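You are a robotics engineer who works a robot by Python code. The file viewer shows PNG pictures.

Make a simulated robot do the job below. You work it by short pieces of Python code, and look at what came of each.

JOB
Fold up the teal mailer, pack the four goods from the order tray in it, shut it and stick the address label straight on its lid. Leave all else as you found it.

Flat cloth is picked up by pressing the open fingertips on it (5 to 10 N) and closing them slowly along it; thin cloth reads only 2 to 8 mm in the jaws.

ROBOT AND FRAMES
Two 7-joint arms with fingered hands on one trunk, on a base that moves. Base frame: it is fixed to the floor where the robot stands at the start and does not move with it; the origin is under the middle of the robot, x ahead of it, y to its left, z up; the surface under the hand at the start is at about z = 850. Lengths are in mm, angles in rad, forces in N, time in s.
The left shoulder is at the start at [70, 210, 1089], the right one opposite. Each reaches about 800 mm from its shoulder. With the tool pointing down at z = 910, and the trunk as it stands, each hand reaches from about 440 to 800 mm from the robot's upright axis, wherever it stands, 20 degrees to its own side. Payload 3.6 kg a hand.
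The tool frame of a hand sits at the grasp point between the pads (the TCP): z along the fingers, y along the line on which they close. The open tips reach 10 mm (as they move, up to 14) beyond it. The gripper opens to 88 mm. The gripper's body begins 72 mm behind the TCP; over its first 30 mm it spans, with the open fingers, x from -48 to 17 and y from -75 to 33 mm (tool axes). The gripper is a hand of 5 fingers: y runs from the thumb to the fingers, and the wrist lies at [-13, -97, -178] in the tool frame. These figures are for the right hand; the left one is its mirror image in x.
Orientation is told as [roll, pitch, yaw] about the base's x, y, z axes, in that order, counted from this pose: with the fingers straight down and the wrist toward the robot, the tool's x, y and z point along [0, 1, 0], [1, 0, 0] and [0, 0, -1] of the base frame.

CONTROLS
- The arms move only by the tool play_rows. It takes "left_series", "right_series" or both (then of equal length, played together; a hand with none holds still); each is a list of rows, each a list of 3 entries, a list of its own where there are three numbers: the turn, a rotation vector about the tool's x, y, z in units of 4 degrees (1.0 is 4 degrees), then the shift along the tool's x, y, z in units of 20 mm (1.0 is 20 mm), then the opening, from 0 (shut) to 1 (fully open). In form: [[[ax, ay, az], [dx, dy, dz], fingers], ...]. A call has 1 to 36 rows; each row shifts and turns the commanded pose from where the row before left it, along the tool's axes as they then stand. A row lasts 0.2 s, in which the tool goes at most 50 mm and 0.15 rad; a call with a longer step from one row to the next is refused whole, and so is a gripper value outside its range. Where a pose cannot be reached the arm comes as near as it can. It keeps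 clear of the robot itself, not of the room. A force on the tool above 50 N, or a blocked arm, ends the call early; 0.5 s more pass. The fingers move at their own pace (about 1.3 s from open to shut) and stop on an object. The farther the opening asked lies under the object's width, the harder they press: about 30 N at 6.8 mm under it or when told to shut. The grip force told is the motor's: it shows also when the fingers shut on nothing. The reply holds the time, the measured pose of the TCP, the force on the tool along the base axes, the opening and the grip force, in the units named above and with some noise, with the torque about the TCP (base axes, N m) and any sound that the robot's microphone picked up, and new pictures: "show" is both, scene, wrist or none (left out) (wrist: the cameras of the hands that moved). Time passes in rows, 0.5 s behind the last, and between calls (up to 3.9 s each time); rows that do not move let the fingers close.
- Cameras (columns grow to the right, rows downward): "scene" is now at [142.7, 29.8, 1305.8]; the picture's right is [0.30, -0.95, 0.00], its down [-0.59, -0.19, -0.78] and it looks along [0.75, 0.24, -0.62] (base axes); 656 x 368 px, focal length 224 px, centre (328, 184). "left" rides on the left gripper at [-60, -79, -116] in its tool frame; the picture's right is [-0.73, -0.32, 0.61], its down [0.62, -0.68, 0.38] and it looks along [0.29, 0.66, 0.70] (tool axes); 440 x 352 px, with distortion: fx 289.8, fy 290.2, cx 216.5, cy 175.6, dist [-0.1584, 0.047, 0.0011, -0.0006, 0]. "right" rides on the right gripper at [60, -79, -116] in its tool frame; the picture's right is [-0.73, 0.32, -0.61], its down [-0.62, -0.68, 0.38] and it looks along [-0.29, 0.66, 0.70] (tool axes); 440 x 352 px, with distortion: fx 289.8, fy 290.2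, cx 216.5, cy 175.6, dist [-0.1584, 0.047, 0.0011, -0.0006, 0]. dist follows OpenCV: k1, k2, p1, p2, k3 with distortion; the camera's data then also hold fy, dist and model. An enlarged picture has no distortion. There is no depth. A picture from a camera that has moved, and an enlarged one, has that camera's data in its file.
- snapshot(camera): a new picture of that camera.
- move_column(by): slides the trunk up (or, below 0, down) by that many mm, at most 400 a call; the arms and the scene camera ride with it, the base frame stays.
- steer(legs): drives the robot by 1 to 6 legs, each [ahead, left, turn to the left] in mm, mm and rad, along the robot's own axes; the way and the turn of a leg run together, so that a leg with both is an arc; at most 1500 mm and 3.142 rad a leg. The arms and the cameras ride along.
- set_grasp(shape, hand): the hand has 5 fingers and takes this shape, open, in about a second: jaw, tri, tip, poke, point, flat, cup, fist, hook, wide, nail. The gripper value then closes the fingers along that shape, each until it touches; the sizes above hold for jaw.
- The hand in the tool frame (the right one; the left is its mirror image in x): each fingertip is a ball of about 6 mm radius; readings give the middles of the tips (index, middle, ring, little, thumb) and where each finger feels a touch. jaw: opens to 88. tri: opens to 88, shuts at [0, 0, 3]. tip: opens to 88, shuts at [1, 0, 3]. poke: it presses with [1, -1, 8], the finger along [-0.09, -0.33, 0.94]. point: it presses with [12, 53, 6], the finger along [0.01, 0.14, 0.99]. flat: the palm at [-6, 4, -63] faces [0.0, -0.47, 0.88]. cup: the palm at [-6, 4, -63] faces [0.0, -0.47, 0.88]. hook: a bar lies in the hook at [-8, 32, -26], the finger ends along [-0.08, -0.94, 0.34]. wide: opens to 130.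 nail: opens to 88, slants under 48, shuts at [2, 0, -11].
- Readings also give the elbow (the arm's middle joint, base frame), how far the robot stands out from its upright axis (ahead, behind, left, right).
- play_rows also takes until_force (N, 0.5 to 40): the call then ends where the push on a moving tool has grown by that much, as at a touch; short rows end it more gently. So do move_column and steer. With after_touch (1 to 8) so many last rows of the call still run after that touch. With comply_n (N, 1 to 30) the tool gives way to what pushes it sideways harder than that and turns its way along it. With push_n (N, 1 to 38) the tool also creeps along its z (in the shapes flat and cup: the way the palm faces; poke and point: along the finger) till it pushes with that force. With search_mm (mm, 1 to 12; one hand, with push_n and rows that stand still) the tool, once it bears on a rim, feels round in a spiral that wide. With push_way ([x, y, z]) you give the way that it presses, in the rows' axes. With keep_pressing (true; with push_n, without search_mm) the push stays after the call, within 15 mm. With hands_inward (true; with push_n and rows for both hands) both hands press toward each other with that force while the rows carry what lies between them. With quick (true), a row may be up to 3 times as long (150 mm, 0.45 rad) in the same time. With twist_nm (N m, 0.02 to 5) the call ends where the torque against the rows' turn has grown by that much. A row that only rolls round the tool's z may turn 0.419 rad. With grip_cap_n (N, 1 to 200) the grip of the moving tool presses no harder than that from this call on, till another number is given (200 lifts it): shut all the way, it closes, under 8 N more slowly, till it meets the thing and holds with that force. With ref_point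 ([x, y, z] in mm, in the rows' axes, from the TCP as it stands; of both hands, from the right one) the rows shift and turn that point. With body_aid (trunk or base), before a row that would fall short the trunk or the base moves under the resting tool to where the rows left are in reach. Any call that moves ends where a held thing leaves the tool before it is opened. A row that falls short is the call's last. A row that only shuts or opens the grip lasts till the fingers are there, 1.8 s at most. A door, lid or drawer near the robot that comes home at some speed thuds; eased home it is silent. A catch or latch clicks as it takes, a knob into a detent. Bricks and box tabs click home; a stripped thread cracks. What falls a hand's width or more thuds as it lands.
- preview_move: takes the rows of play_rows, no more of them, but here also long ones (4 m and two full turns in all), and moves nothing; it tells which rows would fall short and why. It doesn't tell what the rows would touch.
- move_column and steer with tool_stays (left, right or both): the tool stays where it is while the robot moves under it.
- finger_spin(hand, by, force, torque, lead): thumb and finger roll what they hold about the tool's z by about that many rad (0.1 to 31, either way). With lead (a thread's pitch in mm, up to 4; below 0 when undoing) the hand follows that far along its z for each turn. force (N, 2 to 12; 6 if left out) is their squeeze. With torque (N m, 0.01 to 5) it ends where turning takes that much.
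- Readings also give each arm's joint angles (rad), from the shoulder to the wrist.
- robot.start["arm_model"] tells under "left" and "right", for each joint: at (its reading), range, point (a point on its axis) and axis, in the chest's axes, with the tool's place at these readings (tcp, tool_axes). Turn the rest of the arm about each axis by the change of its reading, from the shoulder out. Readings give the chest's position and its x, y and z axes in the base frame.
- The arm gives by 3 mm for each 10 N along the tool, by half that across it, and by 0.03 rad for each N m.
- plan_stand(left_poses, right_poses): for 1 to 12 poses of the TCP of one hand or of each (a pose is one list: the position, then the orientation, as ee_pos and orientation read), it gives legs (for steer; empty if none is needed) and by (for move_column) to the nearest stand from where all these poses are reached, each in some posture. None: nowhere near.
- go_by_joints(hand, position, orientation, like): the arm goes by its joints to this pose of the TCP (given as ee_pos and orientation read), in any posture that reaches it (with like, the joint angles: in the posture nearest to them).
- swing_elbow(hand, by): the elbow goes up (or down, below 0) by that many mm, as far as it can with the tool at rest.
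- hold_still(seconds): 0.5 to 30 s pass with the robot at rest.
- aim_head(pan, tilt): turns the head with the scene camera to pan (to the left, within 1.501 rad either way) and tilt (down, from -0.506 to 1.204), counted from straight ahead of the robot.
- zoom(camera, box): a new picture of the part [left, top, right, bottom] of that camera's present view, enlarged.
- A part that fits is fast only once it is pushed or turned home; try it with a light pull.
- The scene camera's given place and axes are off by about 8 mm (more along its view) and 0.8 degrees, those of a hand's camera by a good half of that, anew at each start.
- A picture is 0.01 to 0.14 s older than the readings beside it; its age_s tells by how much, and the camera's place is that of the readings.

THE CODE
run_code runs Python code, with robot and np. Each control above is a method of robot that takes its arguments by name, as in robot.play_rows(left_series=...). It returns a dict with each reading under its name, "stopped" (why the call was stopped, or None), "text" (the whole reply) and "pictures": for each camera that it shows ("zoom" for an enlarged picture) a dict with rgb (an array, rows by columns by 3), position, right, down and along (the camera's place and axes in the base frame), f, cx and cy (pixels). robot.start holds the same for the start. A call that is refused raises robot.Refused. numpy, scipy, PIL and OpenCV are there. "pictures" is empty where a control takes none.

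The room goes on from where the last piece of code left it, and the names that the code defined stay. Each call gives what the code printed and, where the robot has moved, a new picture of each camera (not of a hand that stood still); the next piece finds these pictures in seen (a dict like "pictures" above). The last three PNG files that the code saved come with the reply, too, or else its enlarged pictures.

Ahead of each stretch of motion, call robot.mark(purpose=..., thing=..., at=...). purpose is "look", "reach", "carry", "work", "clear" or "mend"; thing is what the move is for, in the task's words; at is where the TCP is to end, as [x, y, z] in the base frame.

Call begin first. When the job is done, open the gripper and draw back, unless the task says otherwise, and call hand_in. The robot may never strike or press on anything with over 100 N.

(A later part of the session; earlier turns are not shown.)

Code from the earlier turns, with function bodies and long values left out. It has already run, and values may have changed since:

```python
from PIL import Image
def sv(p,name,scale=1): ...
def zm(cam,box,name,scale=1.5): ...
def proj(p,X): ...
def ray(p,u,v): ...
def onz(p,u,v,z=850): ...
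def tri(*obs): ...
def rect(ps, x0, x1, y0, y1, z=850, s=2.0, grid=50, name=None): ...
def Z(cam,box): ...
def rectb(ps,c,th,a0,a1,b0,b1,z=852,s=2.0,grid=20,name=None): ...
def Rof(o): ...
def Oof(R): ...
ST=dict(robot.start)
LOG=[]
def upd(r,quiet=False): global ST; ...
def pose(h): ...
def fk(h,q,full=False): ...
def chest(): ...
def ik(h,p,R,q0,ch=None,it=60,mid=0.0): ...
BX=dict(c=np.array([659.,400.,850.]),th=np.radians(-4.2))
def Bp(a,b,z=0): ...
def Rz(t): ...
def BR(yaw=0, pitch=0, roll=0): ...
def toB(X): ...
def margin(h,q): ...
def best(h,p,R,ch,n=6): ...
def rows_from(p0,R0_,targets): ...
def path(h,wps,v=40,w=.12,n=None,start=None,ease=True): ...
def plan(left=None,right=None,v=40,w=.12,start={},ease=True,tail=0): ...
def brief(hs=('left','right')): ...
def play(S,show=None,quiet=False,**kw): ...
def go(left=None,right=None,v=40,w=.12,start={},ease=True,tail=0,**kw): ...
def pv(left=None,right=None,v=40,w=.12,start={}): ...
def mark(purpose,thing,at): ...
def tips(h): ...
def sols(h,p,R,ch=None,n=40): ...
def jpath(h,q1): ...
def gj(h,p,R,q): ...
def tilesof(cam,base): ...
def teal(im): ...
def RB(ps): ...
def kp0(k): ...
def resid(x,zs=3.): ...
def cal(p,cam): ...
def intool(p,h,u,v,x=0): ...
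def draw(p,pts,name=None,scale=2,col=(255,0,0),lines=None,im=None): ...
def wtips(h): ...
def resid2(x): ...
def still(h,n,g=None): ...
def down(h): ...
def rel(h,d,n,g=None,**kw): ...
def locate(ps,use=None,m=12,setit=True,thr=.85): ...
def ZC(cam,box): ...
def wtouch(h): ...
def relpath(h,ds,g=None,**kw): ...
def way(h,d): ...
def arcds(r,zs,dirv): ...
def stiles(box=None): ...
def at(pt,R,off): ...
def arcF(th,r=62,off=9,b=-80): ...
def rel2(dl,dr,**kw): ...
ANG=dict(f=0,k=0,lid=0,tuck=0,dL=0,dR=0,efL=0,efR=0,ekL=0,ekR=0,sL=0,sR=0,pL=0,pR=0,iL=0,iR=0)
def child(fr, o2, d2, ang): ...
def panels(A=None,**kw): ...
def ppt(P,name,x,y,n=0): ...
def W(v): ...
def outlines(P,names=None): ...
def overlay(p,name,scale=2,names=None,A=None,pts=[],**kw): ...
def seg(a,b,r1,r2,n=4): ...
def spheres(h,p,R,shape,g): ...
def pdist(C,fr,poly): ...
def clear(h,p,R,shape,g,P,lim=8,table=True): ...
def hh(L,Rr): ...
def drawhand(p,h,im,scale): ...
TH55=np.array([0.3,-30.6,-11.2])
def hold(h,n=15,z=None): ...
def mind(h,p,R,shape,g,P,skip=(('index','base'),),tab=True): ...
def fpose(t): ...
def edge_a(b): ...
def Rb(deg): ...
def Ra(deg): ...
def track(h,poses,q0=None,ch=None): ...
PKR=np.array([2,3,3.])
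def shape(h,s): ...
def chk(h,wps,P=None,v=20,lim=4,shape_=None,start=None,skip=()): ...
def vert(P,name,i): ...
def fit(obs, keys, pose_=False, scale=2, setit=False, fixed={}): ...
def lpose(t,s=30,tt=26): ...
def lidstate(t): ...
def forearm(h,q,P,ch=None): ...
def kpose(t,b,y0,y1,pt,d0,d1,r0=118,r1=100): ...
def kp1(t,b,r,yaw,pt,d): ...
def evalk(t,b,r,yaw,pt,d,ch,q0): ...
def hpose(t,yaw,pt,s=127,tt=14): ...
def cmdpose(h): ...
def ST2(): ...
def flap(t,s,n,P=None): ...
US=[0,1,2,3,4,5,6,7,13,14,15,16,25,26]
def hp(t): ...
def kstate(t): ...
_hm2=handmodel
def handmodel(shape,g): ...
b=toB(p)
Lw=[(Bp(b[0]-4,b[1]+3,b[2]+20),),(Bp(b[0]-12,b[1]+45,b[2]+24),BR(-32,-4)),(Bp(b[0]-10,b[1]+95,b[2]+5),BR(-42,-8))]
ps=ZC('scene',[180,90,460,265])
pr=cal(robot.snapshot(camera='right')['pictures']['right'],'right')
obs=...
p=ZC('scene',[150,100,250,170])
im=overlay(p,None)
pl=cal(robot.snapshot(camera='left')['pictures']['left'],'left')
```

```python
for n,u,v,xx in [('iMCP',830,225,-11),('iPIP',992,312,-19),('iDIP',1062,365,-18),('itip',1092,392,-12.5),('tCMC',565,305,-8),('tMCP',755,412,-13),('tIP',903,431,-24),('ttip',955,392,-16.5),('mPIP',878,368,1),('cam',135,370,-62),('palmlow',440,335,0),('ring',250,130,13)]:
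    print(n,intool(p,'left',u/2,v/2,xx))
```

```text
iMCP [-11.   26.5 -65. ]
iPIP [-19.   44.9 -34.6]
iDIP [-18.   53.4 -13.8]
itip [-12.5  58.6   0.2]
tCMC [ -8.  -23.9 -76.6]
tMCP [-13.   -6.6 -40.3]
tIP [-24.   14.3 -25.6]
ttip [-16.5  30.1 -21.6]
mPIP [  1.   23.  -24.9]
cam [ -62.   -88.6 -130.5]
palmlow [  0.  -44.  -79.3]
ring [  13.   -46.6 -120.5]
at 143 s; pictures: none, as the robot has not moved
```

```python
_HMC={}
def handmodel(shape,g):
    key=(shape,round(g,2))
    if key in _HMC: return _HMC[key]
    M=_hm2(shape,g)
    M['cam']=[(np.array([62,-87,-127.]),17)]+seg([52,-83,-132],[20,-70,-135],8,10,3)
    M['palm']=sum([seg([x,-40,-103],[x,15,-72],20,13,5) for x in(2,-13,-31)],[])
    if shape in('nail','tip','poke','point'):
        cur=lambda x,dz: seg([x,24,-65+dz],[x,24,-26+dz],8,7.5,5)+seg([x,24,-26+dz],[x,4,-28+dz],7.5,7,4)+[(np.array([x,-3,-40.+dz]),6.5)]
        M['others']=cur(-8,0)+cur(-22,-5)+cur(-35,-12)
    if shape=='point':
        M['index']=seg([12.5,55.5,-1],[12,51,-15],5.8,6.5,3); M['index2']=seg([12,51,-15],[12,43,-36],6.5,7.3,4)+seg([12,43,-36],[11,25,-66],7.3,8,5)
        M['thumb']=seg([16.5,29,-22.5],[15,13,-26],7,8.3,3); M['thumb2']=seg([15,13,-26],[13,-8,-41],8.3,10.5,4)+seg([11,-16,-57],[8,-25,-77],13,12,3)
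    _HMC[key]=M; return M
PT={'left':np.array([-12.6,55.6,-1.]),'right':np.array([12.6,55.6,-1.])}
def earpt(nm,phi,r,s,P=None,off=7):
    P=P or panels(**{nm:phi}); sg=np.sign(P[nm][1][1][1]); return ppt(P,nm,r,sg*s,-off)
def epose(h,nm,phi,r,s,yaw,pt,ro=0,**kw):
    P=panels(**{nm:phi},**kw); R=BR(yaw,pt,ro); return at(W(earpt(nm,phi,r,s,P)),R,PT[h]),R,P
def esearch(h,nm,phis,yaws,ss,extra={},rs=(63,),pts=(0,-12,-24),ros=(-12,0,12),top=4):
    for phi in phis:
        res=[]
        for r in rs:
         for s in ss:
          for yaw in yaws:
            for pt in pts:
              for ro in ros:
                p,R,P=epose(h,nm,phi,r,s,yaw,pt,ro,**extra); c=mind(h,p,R,'point',1,P,skip=(('index',nm),))
                if c[0]<-3: continue
                q,e,er=ik(h,p,R,[1.4,.8,-1.6,1.6,1.5,-.8,0.],mid=.2,it=30); m=round(float(margin(h,q).min()),2) if e<1 and er<.01 else -1
                res.append((round(min(c[0],6)+min(m*20,6),1),c,m,(r,s,yaw,pt,ro)))
        res.sort(key=lambda x:-x[0]); print(nm,phi); [print('   ',x) for x in res[:top]]
esearch('left','ekL',(0,30,60,95,133),(-95,-80,-65,-50,-35),(15,))
esearch('left','efL',(0,30,60,95,133),(0,-20,-40,-60,-75,-90),(15,),extra=dict(ekL=90))
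esearch('left','efL',(95,133),(-40,-60,-75,-90),(35,50),extra=dict(ekL=90),rs=(55,63))
```

```text
ekL 0
    (3.4, (-0.6, 'index2', 'ekL'), 0.2, (63, 15, -65, 0, -12))
    (3.0, (-1.2, 'index2', 'ekL'), 0.21, (63, 15, -65, -12, -12))
    (1.9, (1.3, 'index2', 'ekL'), 0.03, (63, 15, -80, 0, -12))
    (1.1, (-1.9, 'index2', 'ekL'), 0.15, (63, 15, -65, -24, -12))
ekL 30
    (9.0, (3.0, 'index2', 'ekL'), 0.3, (63, 15, -65, -12, -12))
    (8.5, (3.3, 'index2', 'ekL'), 0.26, (63, 15, -65, -24, -12))
    (8.1, (2.7, 'index2', 'ekL'), 0.27, (63, 15, -65, 0, -12))
    (7.4, (1.4, 'index2', 'ekL'), 0.5, (63, 15, -50, 0, -12))
ekL 60
    (12, (6.2, 'index2', 'ekL'), 0.4, (63, 15, -65, -12, -12))
    (12, (7.6, 'index2', 'ekL'), 0.37, (63, 15, -65, -24, -12))
    (11.8, (5.8, 'index2', 'ekL'), 0.61, (63, 15, -50, -24, -12))
    (11.4, (7.1, 'index2', 'ekL'), 0.27, (63, 15, -80, -24, 0))
ekL 95
    (12, (7.2, 'index2', 'ekL'), 0.37, (63, 15, -95, -12, 12))
    (12, (7.0, 'index2', 'ekL'), 0.43, (63, 15, -80, -12, 0))
    (12, (6.7, 'index2', 'ekL'), 0.67, (63, 15, -80, -12, 12))
    (12, (9.5, 'index2', 'ekL'), 0.38, (63, 15, -80, -24, 0))
ekL 133
    (12, (7.5, 'index2', 'ekL'), 0.71, (63, 15, -80, -12, 12))
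    (12, (7.9, 'index2', 'ekL'), 0.43, (63, 15, -80, -24, 0))
    (12, (9.5, 'index2', 'ekL'), 0.69, (63, 15, -80, -24, 12))
    (12, (6.9, 'index2', 'ekL'), 0.75, (63, 15, -65, -12, 0))
efL 0
    (12, (7.1, 'index2', 'efL'), 0.33, (63, 15, -40, -24, 0))
    (11.6, (5.6, 'index2', 'efL'), 0.35, (63, 15, -60, -12, 12))
    (10.6, (7.8, 'index2', 'efL'), 0.23, (63, 15, -20, -24, -12))
    (10.4, (5.2, 'index2', 'efL'), 0.26, (63, 15, -40, -12, 0))
efL 30
    (12, (10.0, 'index2', 'efL'), 0.31, (63, 15, -20, -24, -12))
    (12, (6.5, 'index2', 'efL'), 0.49, (63, 15, -40, -12, -12))
    (12, (7.1, 'index2', 'efL'), 0.35, (63, 15, -40, -12, 0))
    (12, (9.5, 'index2', 'efL'), 0.41, (63, 15, -40, -24, 0))
efL 60
    (12, (7.6, 'index2', 'efL'), 0.32, (63, 15, -20, -12, -12))
    (12, (7.8, 'index2', 'efL'), 0.55, (63, 15, -40, -12, -12))
    (12, (6.9, 'index2', 'efL'), 0.41, (63, 15, -40, -12, 0))
    (12, (8.9, 'others', 'iL'), 0.45, (63, 15, -40, -24, 0))
efL 95
    (12, (6.5, 'index2', 'efL'), 0.54, (63, 15, -40, -12, -12))
    (12, (7.5, 'index2', 'efL'), 0.66, (63, 15, -60, -12, -12))
    (12, (7.9, 'index2', 'efL'), 0.7, (63, 15, -60, -24, 0))
    (12, (6.2, 'index2', 'efL'), 0.47, (63, 15, -60, -24, 12))
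efL 133
    (11.0, (5.0, 'index2', 'efL'), 0.68, (63, 15, -75, -24, 0))
    (10.7, (4.7, 'index2', 'efL'), 0.72, (63, 15, -60, -12, -12))
    (10.4, (4.4, 'others', 'sL'), 0.69, (63, 15, -60, -24, -12))
    (9.9, (3.9, 'index2', 'efL'), 0.58, (63, 15, -60, 0, -12))
efL 95
    (12, (6.5, 'index2', 'efL'), 0.48, (55, 35, -40, -12, -12))
    (12, (7.9, 'index2', 'efL'), 0.51, (55, 35, -40, -24, -12))
    (12, (7.5, 'index2', 'efL'), 0.66, (55, 35, -60, -12, -12))
    (12, (9.4, 'index2', 'efL'), 0.59, (55, 35, -60, -24, -12))
efL 133
    (12, (6.1, 'index2', 'efL'), 0.44, (55, 35, -75, -12, -12))
    (12, (7.4, 'index2', 'efL'), 0.43, (55, 35, -75, -24, -12))
    (12, (6.1, 'index2', 'efL'), 0.42, (55, 50, -75, -12, -12))
    (12, (7.4, 'index2', 'efL'), 0.43, (55, 50, -75, -24, -12))
at 143 s; pictures: none, as the robot has not moved
```

```python
def ekpose(h,phi,r=None,**kw):
    sg=1 if h=='left' else -1; xs=[0,30,60,95,133]; nm='ek'+h[0].upper()
    return epose(h,nm,phi,r or np.interp(phi,xs,[65.5,64,63,63,63]),15,sg*np.interp(phi,xs,[-68,-65,-62,-62,-58]),np.interp(phi,xs,[-8,-12,-16,-18,-18]),sg*np.interp(phi,xs,[-19,-12,-8,-2,0]),**kw)
def efpose(h,phi,r=63,**kw):
    sg=1 if h=='left' else -1; xs=[0,30,60,95,133]; nm='ef'+h[0].upper()
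    return epose(h,nm,phi,r,15,sg*np.interp(phi,xs,[-40,-40,-48,-62,-75]),np.interp(phi,xs,[-22,-22,-20,-20,-22]),sg*np.interp(phi,xs,[0,0,-3,-3,-2]),**kw)
RH4=BR(78,-14,-4); H4=at(Bp(-2,-62,8),RH4,PKR)
print(clear('right',H4,RH4,'poke',1,panels(),14))
for phi in(0,15,45,75,110,134):
    p,R,P=ekpose('left',phi); print(phi,clear('left',p,R,'point',1,P,6),hh((p,R,'point',1),(H4,RH4,'poke',1)))
p0,R0e,_=ekpose('left',-4)
Lw=[(p0+Rz(BX['th'])@[0,55,110],BR(-60,-8,-12)),(p0+Rz(BX['th'])@[6,35,15],R0e),(p0+Rz(BX['th'])@[2,12,1],R0e),(p0,R0e)]
Rw=[(pose('right')[0]+[0,0,18],),(H4+[0,-25,26],RH4),(H4+[0,0,8],RH4)]
chk('left',Lw); chk('right',Rw,skip=(('index','iR'),('index','table')))
r=pv(Lw+[ekpose('left',f)[:2] for f in(20,45,70,100,134)],Rw,v=30,start=ST2())
```

```text
[('index', 'base', 0), ('index', 'table', 2)]
0 [('index', 'ekL', 0), ('index2', 'ekL', 1)] (231, 'index', 'others')
15 [('index', 'ekL', 0), ('index2', 'ekL', 2)] (225, 'index', 'others')
45 [('index', 'ekL', 0), ('index2', 'ekL', 4)] (205, 'index', 'others')
75 [('index', 'ekL', 0)] (177, 'index', 'others')
110 [('index', 'ekL', 0)] (139, 'index', 'others')
134 [('index', 'ekL', 0)] (117, 'index', 'others')
left 13 []
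right 11 []
15 rows: left hand would fall short: row 7 (row 7: joint 5, 6 at its end (1 is at the shoulder); short by 9.0 mm and 0.017 rad; another posture of the arm reaches the last pose; with body_aid the robot looks for a place from which the rows are in reach)
left fingertips at the last pose, as now bent (base frame): [[550.0, 483.0, 868.0], [531.0, 557.0, 890.0], [541.0, 566.0, 895.0], [549.0, 572.0, 897.0], [530.0, 510.0, 881.0]]
right fingertips at the last pose, as now bent (base frame): [[516.0, 346.0, 861.0], [518.0, 330.0, 901.0], [529.0, 322.0, 908.0], [538.0, 318.0, 914.0], [507.0, 334.0, 897.0]]
at 143 s; pictures: scene
```

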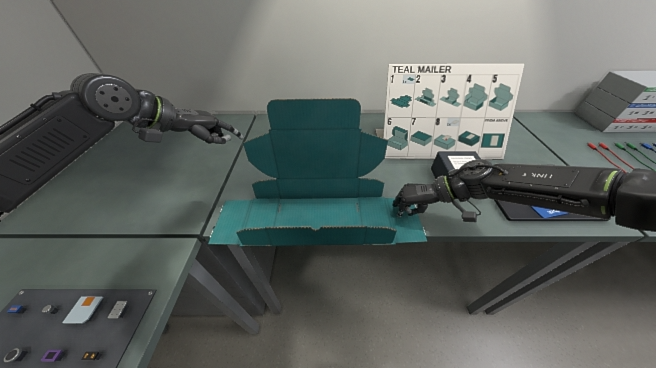

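```python
def sidepose(h,th,phi=0,r=62,a=None,yaw=None,pt=None):
    # thumb (nail shape) on the inner wall's outer face
    sg=1 if h=='left' else -1; S_=h[0].upper(); u=min(1,th/25)
    P=panels(**{'s'+S_:th,'p'+S_:phi/2,'i'+S_:phi/2,'ef'+S_:92,'ek'+S_:92})
    a=np.interp(th,[0,15,70],[-61,-61,-25]) if a is None else a
    yaw=np.interp(th,[0,10,60],[-42,-45,-80]) if yaw is None else yaw
    pt=np.interp(th+phi,[0,45,90,160],[-28,-24,-15,-12]) if pt is None else pt
    c=ppt(P,'i'+S_,r,-sg*a,-8); R=BR(sg*yaw,pt); return at(W(c),R,TH55*[-sg,1,1]),R,P
def jawtips(g): w=g*88; return np.array([5,w/2+5.5,2.5]),np.array([0,-(w/2+6.5),2])
def rollpose(h,th,phi,r,pt,g,a=-10,yaw=-90):
    sg=1 if h=='left' else -1; S_=h[0].upper()
    P=panels(**{'s'+S_:th,'p'+S_:phi/2,'i'+S_:phi/2,'ef'+S_:92,'ek'+S_:92})
    c=ppt(P,'i'+S_,r,-sg*a,-7); R=BR(sg*yaw,pt); return at(W(c),R,jawtips(g)[0]*[-sg,1,1]),R,P
for x,zc in((17,1160),(55,1160),(90,1160),(55,1110),(90,1110)):
    ch=(np.array([x,394,zc]),Rz(-.035)); out=[]
    for h in('left','right'):
        PS=[ekpose(h,-4)[:2],ekpose(h,134)[:2],efpose(h,-4)[:2],efpose(h,134)[:2],sidepose(h,0,a=-84)[:2],sidepose(h,45,15)[:2],sidepose(h,90,70)[:2],rollpose(h,50,20,48,-40,.9)[:2],rollpose(h,90,20,48,-30,.9)[:2],rollpose(h,90,90,48,-25,.75)[:2],rollpose(h,90,180,45,0,.1)[:2]]
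        o=[]
        for p,R in PS:
            q,e,er=ik(h,p,R,[1.4,.8,-1.6,1.6,1.5,-.8,0.],ch,mid=.2,it=50); o.append(round(float(margin(h,q).min()),2) if e<1 and er<.01 else -1)
        out.append(o)
    print(x,zc); print('  ',out[0]); print('  ',out[1])
```

```text
17 1160
   [0.04, 0.73, 0.28, 0.66, 0.53, 0.63, 0.57, 0.03, 0.24, 0.36, 0.37]
   [0.12, 0.7, 0.18, 0.78, 0.41, 0.55, 0.61, 0.13, 0.36, 0.46, 0.41]
55 1160
   [0.11, 0.58, 0.17, 0.68, 0.42, 0.48, 0.5, 0.06, 0.32, 0.44, 0.42]
   [0.23, 0.55, 0.09, 0.63, 0.31, 0.4, 0.54, 0.21, 0.44, 0.54, 0.46]
90 1160
   [0.2, 0.45, 0.11, 0.54, 0.34, 0.35, 0.36, 0.14, 0.4, 0.53, 0.46]
   [0.3, 0.42, -1, 0.5, 0.22, 0.27, 0.4, 0.27, 0.52, 0.58, 0.5]
55 1110
   [0.09, 0.49, 0.08, 0.58, 0.03, 0.46, 0.49, 0.07, 0.29, 0.41, 0.35]
   [0.2, 0.46, -1, 0.53, 0.2, 0.37, 0.53, 0.22, 0.41, 0.51, 0.4]
90 1110
   [0.17, 0.36, -1, 0.45, 0.23, 0.33, 0.35, 0.12, 0.37, 0.49, 0.39]
   [0.27, 0.33, -1, 0.4, 0.1, 0.24, 0.39, 0.23, 0.49, 0.53, 0.43]
at 143 s; pictures: none, as the robot has not moved
```

```python
mark('reach','teal mailer ears',p0)
r=upd(robot.steer(legs=[[48,0,0]],tool_stays='both')); print(r['stopped'],ST['robot x, y, heading']); brief()
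locate(stiles(),use=US)
p0,R0e,_=ekpose('left',-4); H4=at(Bp(-2,-62,8),RH4,PKR)
Lw=[(p0+Rz(BX['th'])@[0,55,110],BR(-60,-8,-12)),(p0+Rz(BX['th'])@[6,35,15],R0e),(p0+Rz(BX['th'])@[2,12,1],R0e),(p0,R0e)]
Rw=[(pose('right')[0]+[0,0,18],),(H4+[0,-25,26],RH4),(H4+[0,0,8],RH4)]
chk('left',Lw); r=pv(Lw+[ekpose('left',f)[:2] for f in(20,45,70,100,134)],Rw,v=30,start=ST2())
if 'short' not in r['text']:
    go(Lw,Rw,v=28,start=ST2()); print(tips('left')[0],earpt('ekL',-4,65.5,15))
    mark('work','teal mailer (hold its base)',H4); hold('right',22)
```

```text
None [58.8, 390.6, -0.034]
l B [ 66.6 227.7 195.4] rpy [  0.1  -7.7 -42.1] F [-0.   0.1  0.1] w 80.9 g 0.0 mar [1.68 1.34 1.49 0.64 1.23 0.37 2.88] {}
r B [   7.3 -226.    10.7] rpy [  0.3 -14.9  79.3] F [-1.5 -6.7 25.6] w 0.0 g 0.0 mar [1.25 1.43 0.29 0.78 2.5  0.84 1.51] {'right_touch': [[3.7, 6.6, 8.7], None, None, None, None]}
n 9 shift [ 0.12 -0.01] turn deg 0.0 res 4.0 0.17
left 14 []
15 rows: every row is in reach
left fingertips at the last pose, as now bent (base frame): [[548.0, 486.0, 868.0], [530.0, 557.0, 896.0], [539.0, 566.0, 900.0], [547.0, 572.0, 902.0], [529.0, 512.0, 882.0]]
right fingertips at the last pose, as now bent (base frame): [[516.0, 346.0, 862.0], [518.0, 330.0, 902.0], [530.0, 322.0, 909.0], [539.0, 317.0, 915.0], [507.0, 334.0, 898.0]]
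t 147.5 stopped: None {"left joints allow a turn about the tool's z of": [0.175, -2.967], "right joints allow a turn about the tool's z of": [2.443, -5.061]}
l B [ 78.1 236.1   2.1] rpy [-19.1  -7.9 -67.7] F [1.  0.3 0.2] w 80.9 g 0.0 mar [1.84 1.27 1.24 1.03 0.62 0.15 1.84] {}
r B [  0.3 -68.   14.1] rpy [ -4.2 -13.7  77.7] F [-0.2  0.3 -0.1] w 0.0 g 0.0 mar [1.18 1.03 0.21 0.58 2.35 1.39 1.09] {}
[ 86.89 185.29  13.41] [ 88.76 179.65  15.46]
t 149.5 stopped: None {'left_mean force': [0.04, 0.14, 0.0], 'right_mean force': [-0.09, -0.38, 14.58], 'right_still pressing with': 22, 'right_touch': [[4.0, 4.0, 9.5], None, None, None, None], "right joints allow a turn about the tool's z of": [2.443, -5.061]}
r B [ -1.1 -66.9  10.8] rpy [ -4.4 -14.1  77.6] F [-0.2 -0.3 22.3] w 0.0 g 0.0 mar [1.21 1.04 0.23 0.6  2.35 1.39 1.11] {'right_touch': [[4.0, 4.0, 9.5], None, None, None, None]}
touch [array([ -2.9, -60.1,   2.3]), None, None, None, None]
at 150 s; pictures: scene, right, left, 320_zoom.png, 321_zoom.png, 322_zoom.png
```

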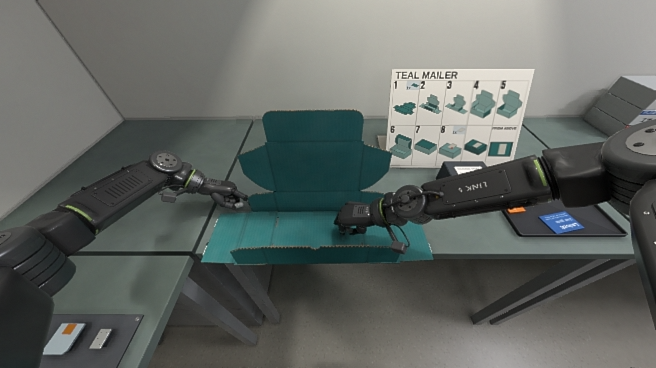

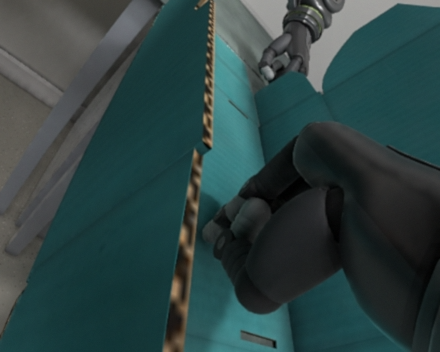

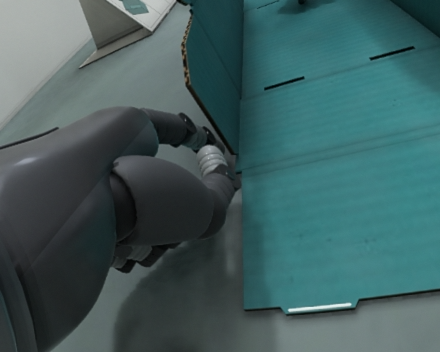

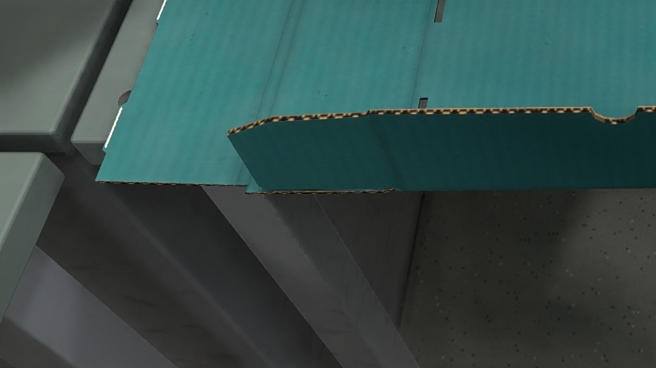

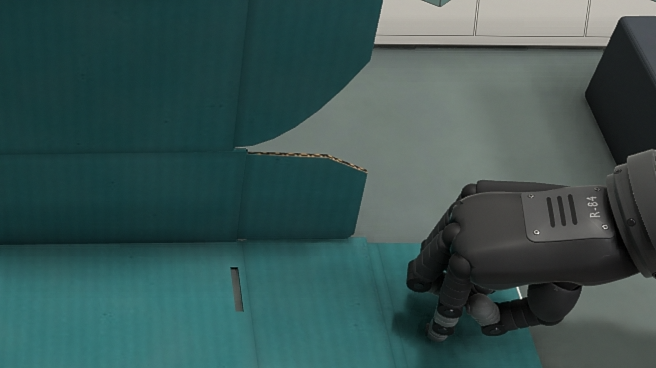

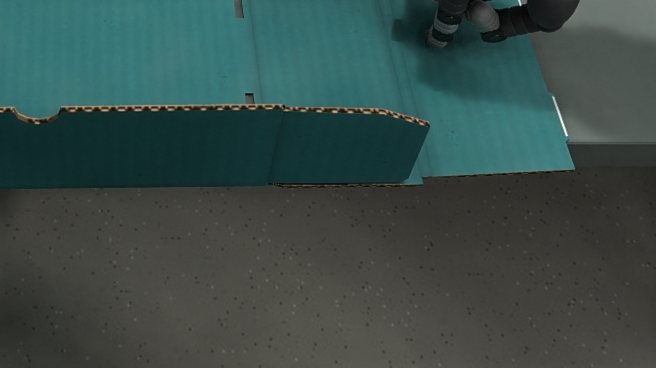

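```python
print(ST['left_fingertips'],tips('left')[0],[l['left_fingertips'][0] for l in LOG[-5:]]); brief(['left'])
Lw=[ekpose('left',f)[:2] for f in(-2,5,15,25,36,48,60)]
mark('work','teal mailer ears',Lw[-1][0])
go(Lw,v=9,w=.06,tail=3); print(tips('left')[0],earpt('ekL',60,63,15),wtouch('left'))
ps=ZC('scene',[190,150,360,270]); overlay(ps,'a.png',ekL=60)
pl=cal(robot.snapshot(camera='left')['pictures']['left'],'left'); overlay(pl,'b.png',ekL=60)
```

```text
[[-11.9, 51.4, -0.4], [8.2, -5.9, -48.7], [20.7, -7.9, -52.9], [30.5, -8.0, -56.2], [-14.5, 25.4, -23.5]] [ 85.76 185.97  13.11] [[-12.8, 55.9, -1.7], [-11.9, 51.4, -0.4], [-11.9, 51.4, -0.4], [-11.9, 51.4, -0.4], [-11.9, 51.4, -0.4]]
l B [ 76.9 236.7   1.7] rpy [-19.1  -8.  -67.7] F [ 1.  -0.1 -0.1] w 80.9 g 0.1 mar [1.84 1.27 1.24 1.02 0.62 0.15 1.84] {}
t 153.1 stopped: None {'left_mean force': [0.6, 0.75, 0.13], 'left_touch': [[-15.5, 57.9, 3.3], None, None, None, None], 'right_mean force': [-0.22, 0.42, 22.3], 'right_still pressing with': 22, 'right_touch': [[4.7, 2.1, 9.1], None, None, None, None], "left joints allow a turn about the tool's z of": [1.571, -0.349]}
l B [ 12.2 206.1   1.6] rpy [ -8.2 -15.9 -62.1] F [0.1 1.6 0.3] w 0.0 g 0.1 mar [2.06 1.36 1.3  0.82 0.64 0.68 1.9 ] {'left_touch': [[-15.5, 57.9, 3.3], None, None, None, None]}
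[ 25.1  155.88  17.  ] [ 26.27 152.36  19.33] [array([ 24.4, 149.2,  16.4]), None, None, None, None]
at 153 s; pictures: scene, left, a.png, b.png
```

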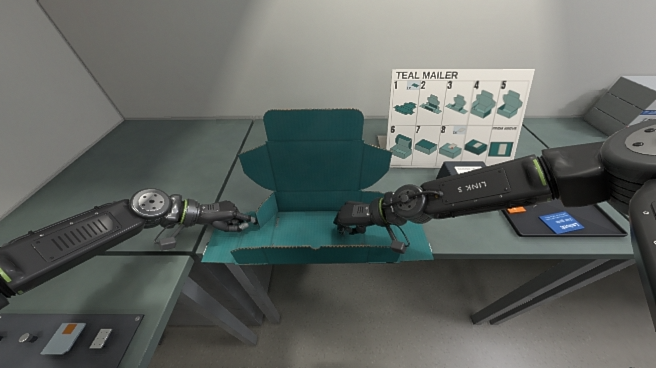

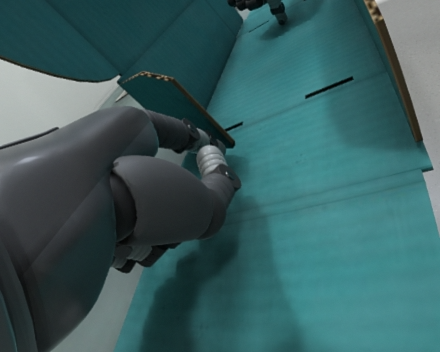

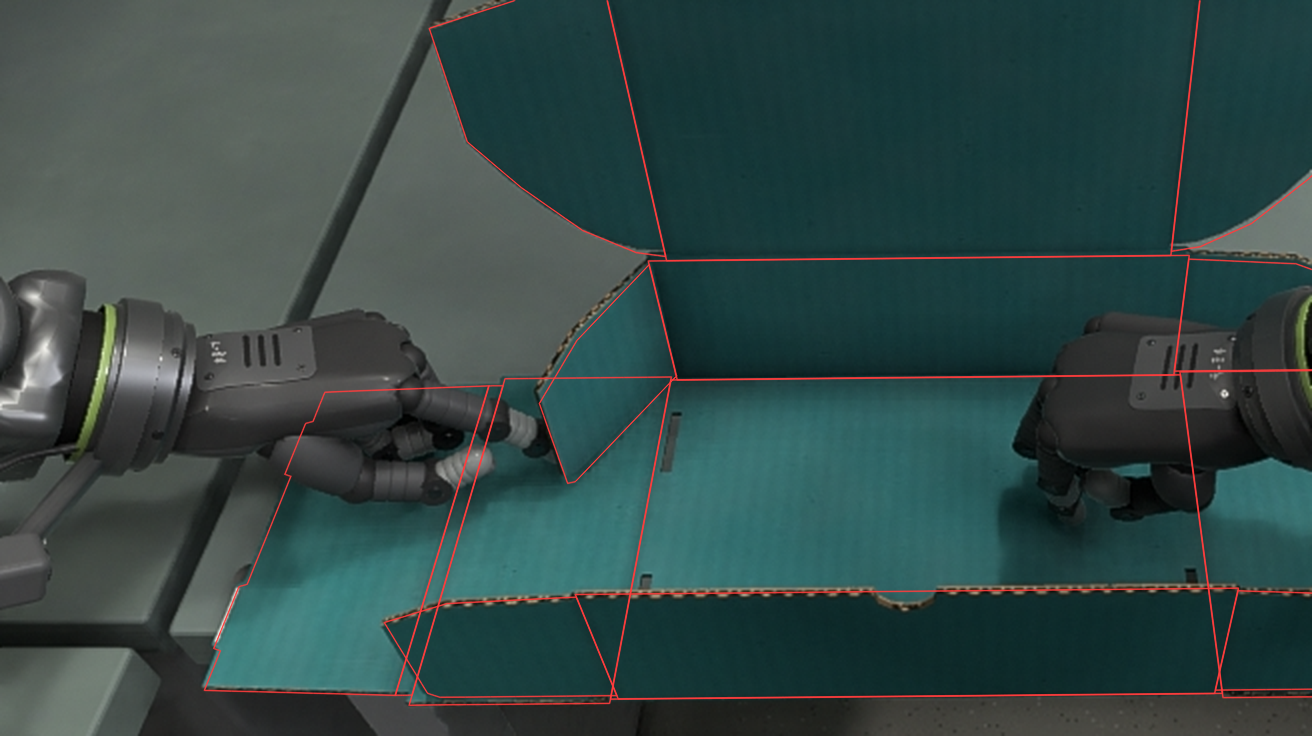

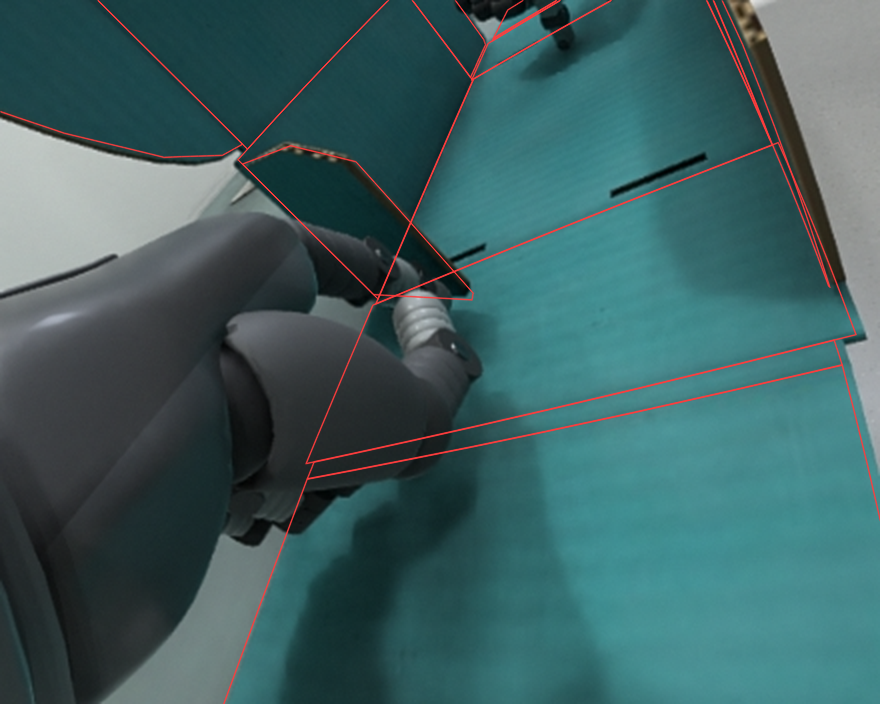

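```python
Lw=[ekpose('left',f)[:2] for f in(72,85,98,111,123,134)]
mark('work','teal mailer ears',Lw[-1][0])
go(Lw,v=12,w=.08,tail=2); print(tips('left')[0],earpt('ekL',134,63,15),wtouch('left'))
ps=ZC('scene',[190,150,360,270]); overlay(ps,'a.png',ekL=134)
Pn=panels(ekL=92)
p1,R1,_=efpose('left',-6)
Lw=[ekpose('left',f)[:2] for f in(118,100,84)]
q=lambda a,b,z,R: (at(Bp(a,b,z),R,PT['left']),R)
Lw+=[q(-10,165,24,BR(-60,-20,-3)),q(-55,203,26,BR(-66,-20,0)),q(-88,200,22,BR(-55,-21,0)),q(-94,186,17,BR(-44,-22,0)),(p1,R1)]
chk('left',Lw[2:],Pn,v=10,lim=5,start=ekpose('left',88)[:2]); r=pv(Lw,v=20)
```

```text
t 155.6 stopped: None {'left_mean force': [-0.67, 1.12, -0.32], 'left_touch': [[-9.1, 58.0, 4.0], None, None, None, None], 'right_mean force': [0.41, 5.67, 21.08], 'right_still pressing with': 22, 'right_touch': [[4.6, -1.7, 8.6], None, None, None, None], "left joints allow a turn about the tool's z of": [0.0, 0.0]}
l B [ 10.5 126.2   0.9] rpy [  0.1 -18.3 -57.8] F [-0.   1.4 -0.3] w 80.9 g 0.1 mar [1.94 1.41 1.07 0.55 1.29 1.08 2.55] {'left_touch': [[-9.1, 58.0, 4.0], None, None, None, None]}
[26.79 77.42 17.42] [27.14 76.07 19.28] [array([32.8, 73.7, 15.3]), None, None, None, None]
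left 20 []
14 rows: every row is in reach
left fingertips at the last pose, as now bent (base frame): [[436.0, 589.0, 865.0], [395.0, 653.0, 889.0], [401.0, 665.0, 892.0], [407.0, 673.0, 895.0], [409.0, 609.0, 877.0]]
at 156 s; pictures: scene, left, a.png
```

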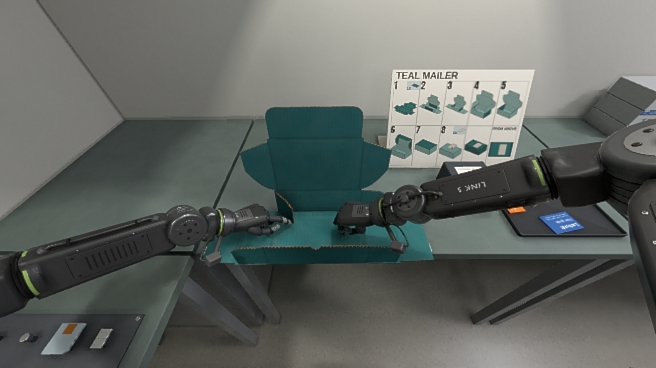

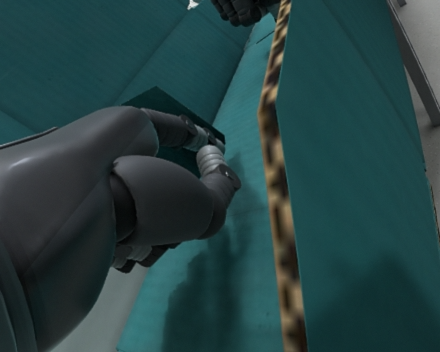

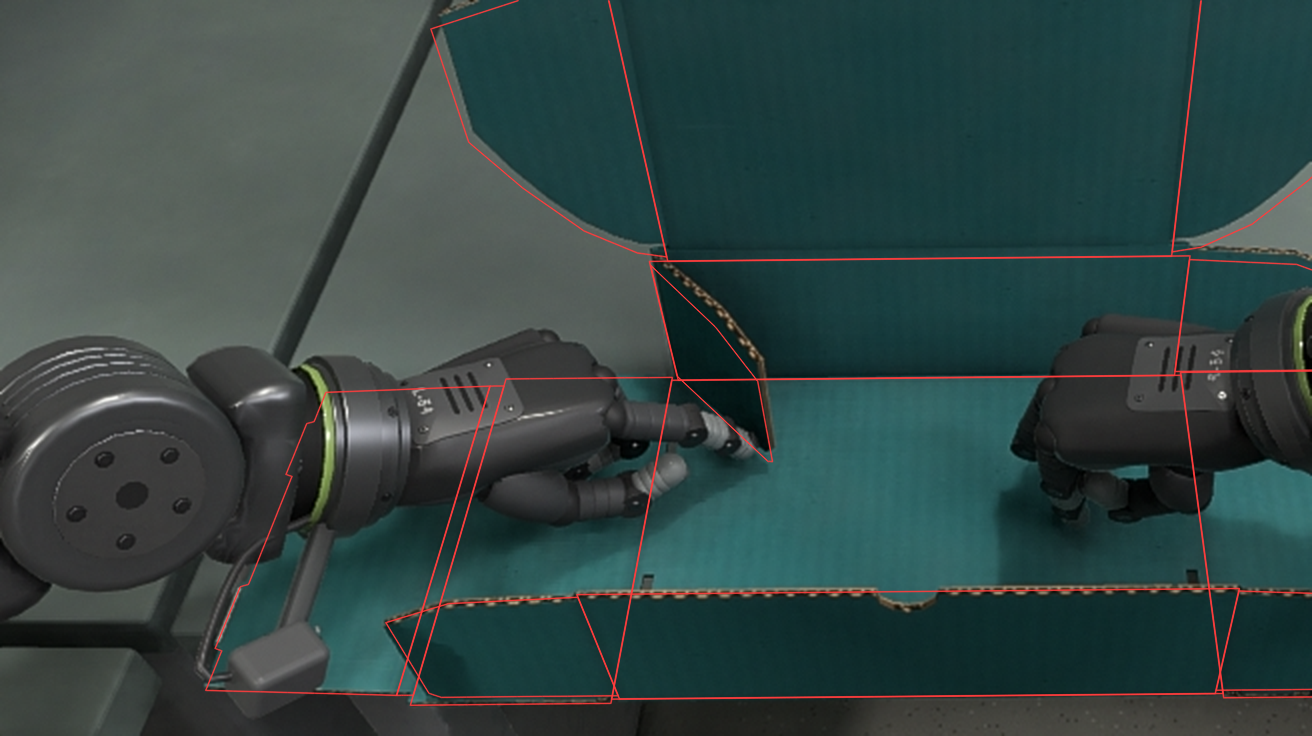

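```python
mark('clear','teal mailer ears',Lw[3][0])
go(Lw[:4],v=18); print(wtouch('left'))
ps=ZC('scene',[210,150,360,270]); overlay(ps,'a.png',ekL=92)
pl=cal(robot.snapshot(camera='left')['pictures']['left'],'left'); overlay(pl,'b.png',ekL=92)
```

```text
t 157.8 stopped: None {'right_still pressing with': 22, 'right_touch': [[4.9, 0.4, 7.5], None, None, None, None], "left joints allow a turn about the tool's z of": [2.618, -0.175]}
l B [-24.4 214.3   6.4] rpy [ -2.8 -19.8 -59.8] F [-0.1 -0.  -0.6] w 0.0 g 0.0 mar [1.92 1.19 1.32 0.6  0.54 0.91 1.75] {}
[]
at 158 s; pictures: scene, left, a.png, b.png
```

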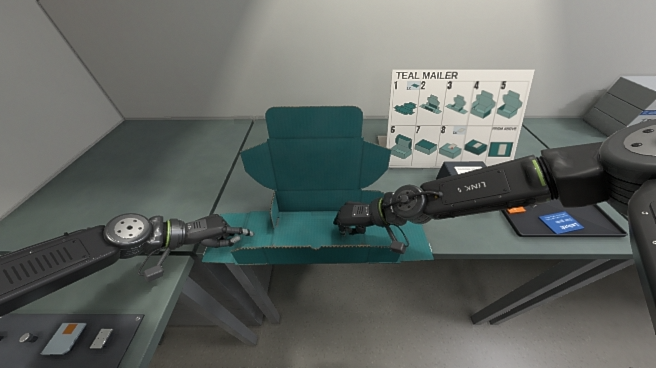

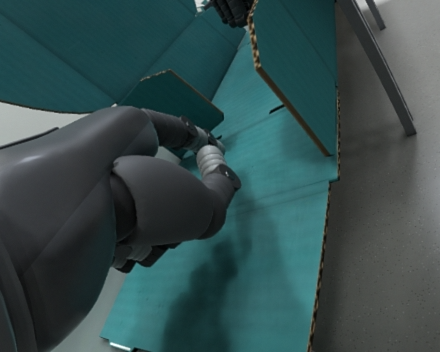

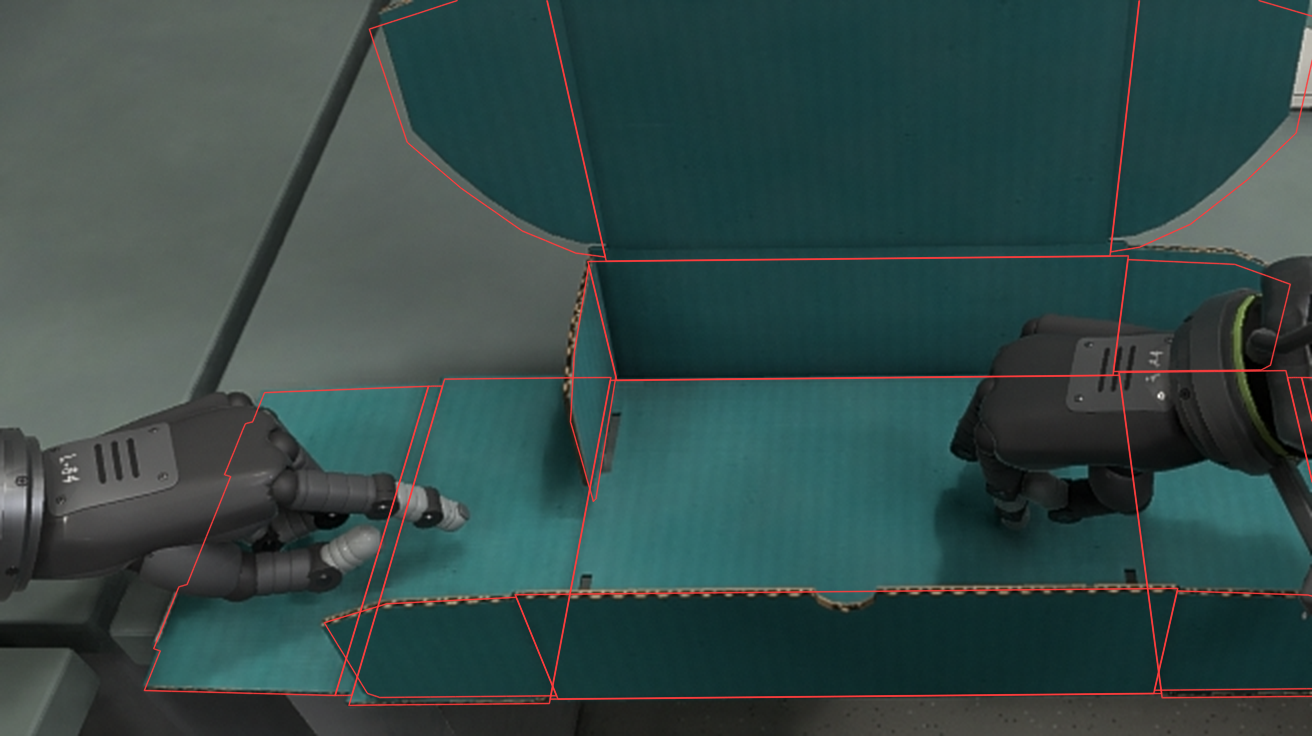

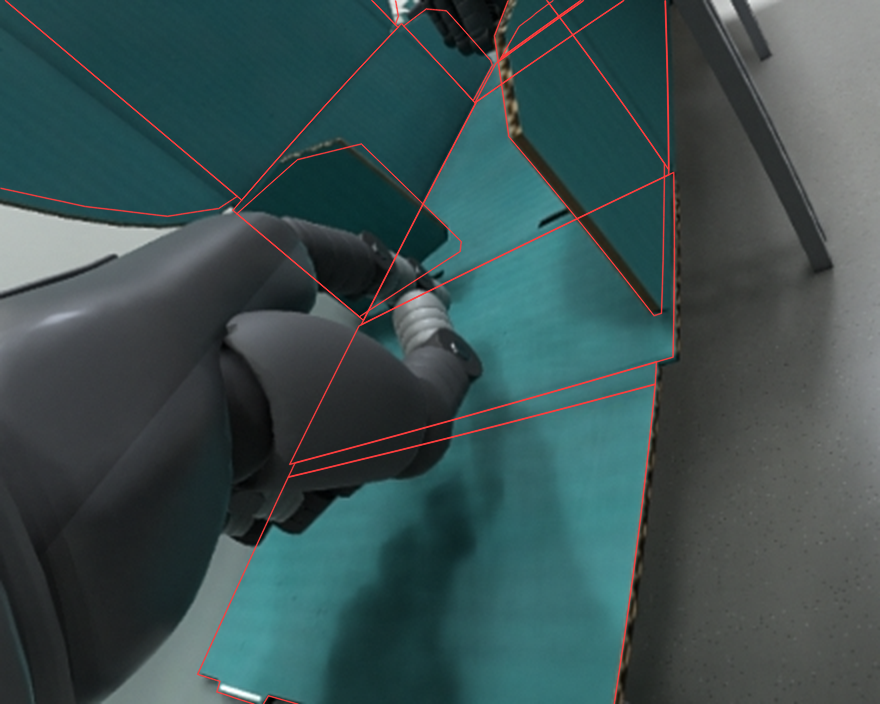

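```python
ANG['ekL']=91
ps2=ZC('scene',[230,100,400,200]); sv(ps2,'a.png',2)
obs=[(ps,379,12,'dL',5),(ps,412,130,'dL',4),(ps,604,245,'dL',0),(ps,1111,240,'dR',0),(pl,340,139,'ekL',3),(pl,448,234,'ekL',2),(pl,232,210,'k',(77,114.8))]
fit(obs,['k','lid','ekL'],setit=True)
def nud(k,n=-7): 
    P=panels(k=k); R=BR(-66,-10,-17); return at(W(ppt(P,'dL',60,-85,n)),R,PT['left']),R
pn,Rn=nud(ANG['k'],-14)
Lw=[(pose('left')[0]+Rz(BX['th'])@[25,35,45],),(pn+Rz(BX['th'])@[-25,32,-10],Rn),(pn+Rz(BX['th'])@[0,20,0],Rn),(pn,Rn)]
chk('left',Lw,v=10,lim=6); print(clear('left',*nud(92.5),'point',1,panels(k=92.5),6)); r=pv(Lw+[nud(93)],v=25)
```

```text
{'k': 81.9, 'lid': 1.8, 'ekL': 91.2} pose [] res mm [0.5 0.8 1.6 1.3 0.9 0.4 3.7]
left 24 []
[('index', 'dL', 0), ('index2', 'dL', 2)]
12 rows: every row is in reach
left fingertips at the last pose, as now bent (base frame): [[598.0, 577.0, 1009.0], [604.0, 649.0, 1040.0], [616.0, 656.0, 1039.0], [625.0, 660.0, 1039.0], [589.0, 606.0, 1027.0]]
at 158 s; pictures: scene, a.png
```

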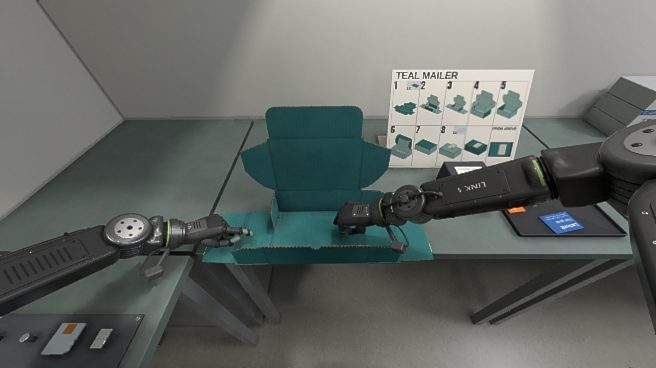

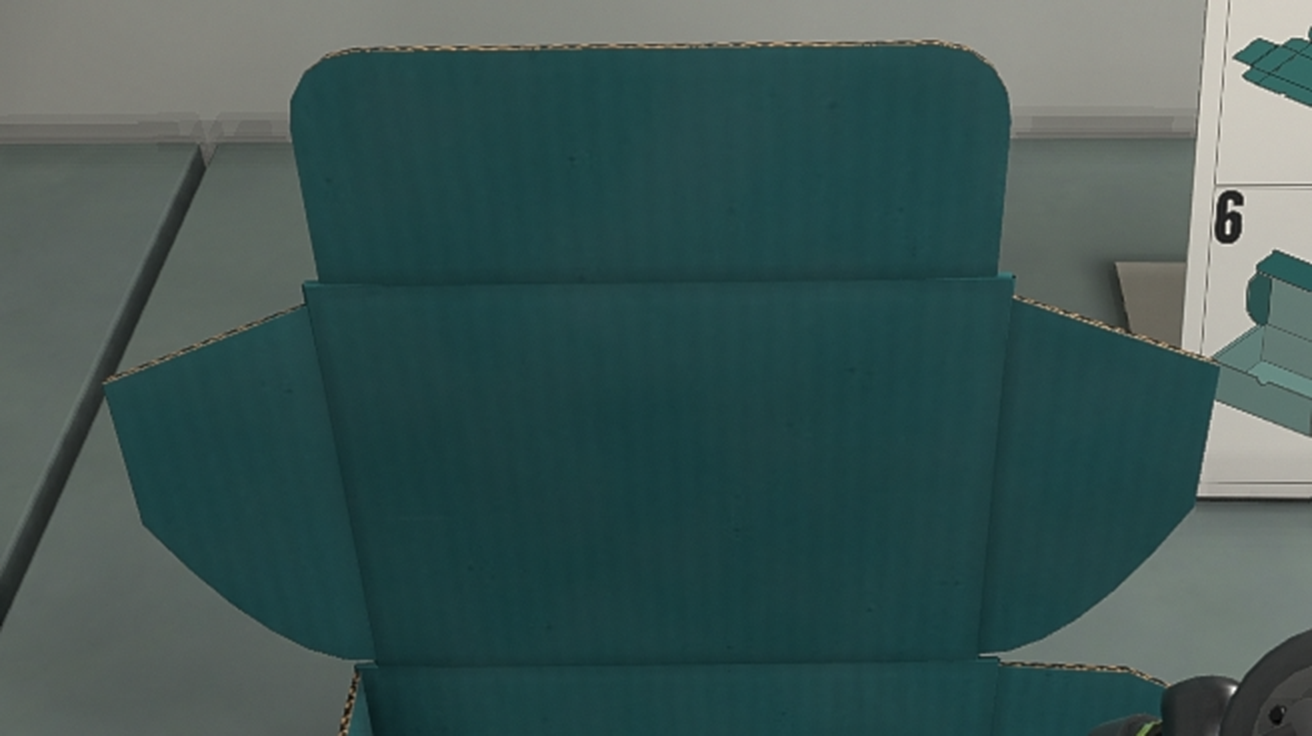

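```python
ANG['lid']=0; ANG['k']=82.5; pn,Rn=nud(82.5,-14)
Lw=[(pose('left')[0]+Rz(BX['th'])@[25,35,45],),(pn+Rz(BX['th'])@[-25,32,-10],Rn),(pn+Rz(BX['th'])@[0,20,0],Rn),(pn,Rn)]
mark('mend','teal mailer back wall',nud(94)[0])
go(Lw,v=28)
go([nud(88),nud(94.5)],v=9,tail=1); print(wtouch('left'))
p1,R1,_=efpose('left',-6); pn2=nud(85)[0]
Lw=[(pn2,Rn),(pn2+Rz(BX['th'])@[-2,30,-5],Rn),q(-10,215,85,BR(-62,-16,-6)),q(-88,204,26,BR(-55,-21,0)),q(-94,186,17,BR(-44,-22,0)),(p1,R1)]
ANG['k']=88; chk('left',Lw[1:],v=10,lim=5,start=(pn2,Rn))
mark('reach','teal mailer ears',p1)
go(Lw,v=24); print(tips('left')[0],earpt('efL',-6,63,15))
ps=ZC('scene',[190,100,440,275]); overlay(ps,'a.png')
pr=cal(robot.snapshot(camera='right')['pictures']['right'],'right'); overlay(pr,'b.png')
```

```text
t 160.4 stopped: None {'right_still pressing with': 22, 'right_touch': [[4.7, 0.0, 7.5], None, None, None, None], "left joints allow a turn about the tool's z of": [0.175, -2.618]}
l B [103.1 223.6 144.7] rpy [-16.7 -10.1 -66.4] F [-0.2 -0.1 -0.6] w 0.0 g 0.1 mar [1.57 1.31 1.22 1.13 0.6  0.08 2.07] {}
t 163.1 stopped: None {'left_touch': [[-16.1, 51.4, 0.6], None, None, None, None], 'right_still pressing with': 22, 'right_touch': [[4.7, -0.7, 8.4], None, None, None, None], "left joints allow a turn about the tool's z of": [0.349, -2.618]}
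l B [ 57.  219.8 148.1] rpy [-17.2 -10.1 -65.8] F [ 1.1  0.  -1. ] w 80.6 g 0.0 mar [1.61 1.47 1.24 1.07 0.6  0.17 2.17] {'left_touch': [[-16.1, 51.4, 0.6], None, None, None, None]}
[array([ 63.2, 167.9, 161.2]), None, None, None, None]
left 32 []
t 167.0 stopped: None {'right_still pressing with': 22, 'right_touch': [[5.5, -2.6, 6.8], None, None, None, None], "left joints allow a turn about the tool's z of": [3.84, -0.698]}
l B [-120.5  219.8   -4.1] rpy [ -0.  -21.7 -40.2] F [ 0.4  0.3 -0.6] w 0.2 g 0.0 mar [ 1.24  0.82  0.04  0.18 -0.01  1.34  1.1 ] {}
[-90.57 180.41  14.55] [-89.32 176.72  16.66]
at 167 s; pictures: scene, left, a.png, b.png
```

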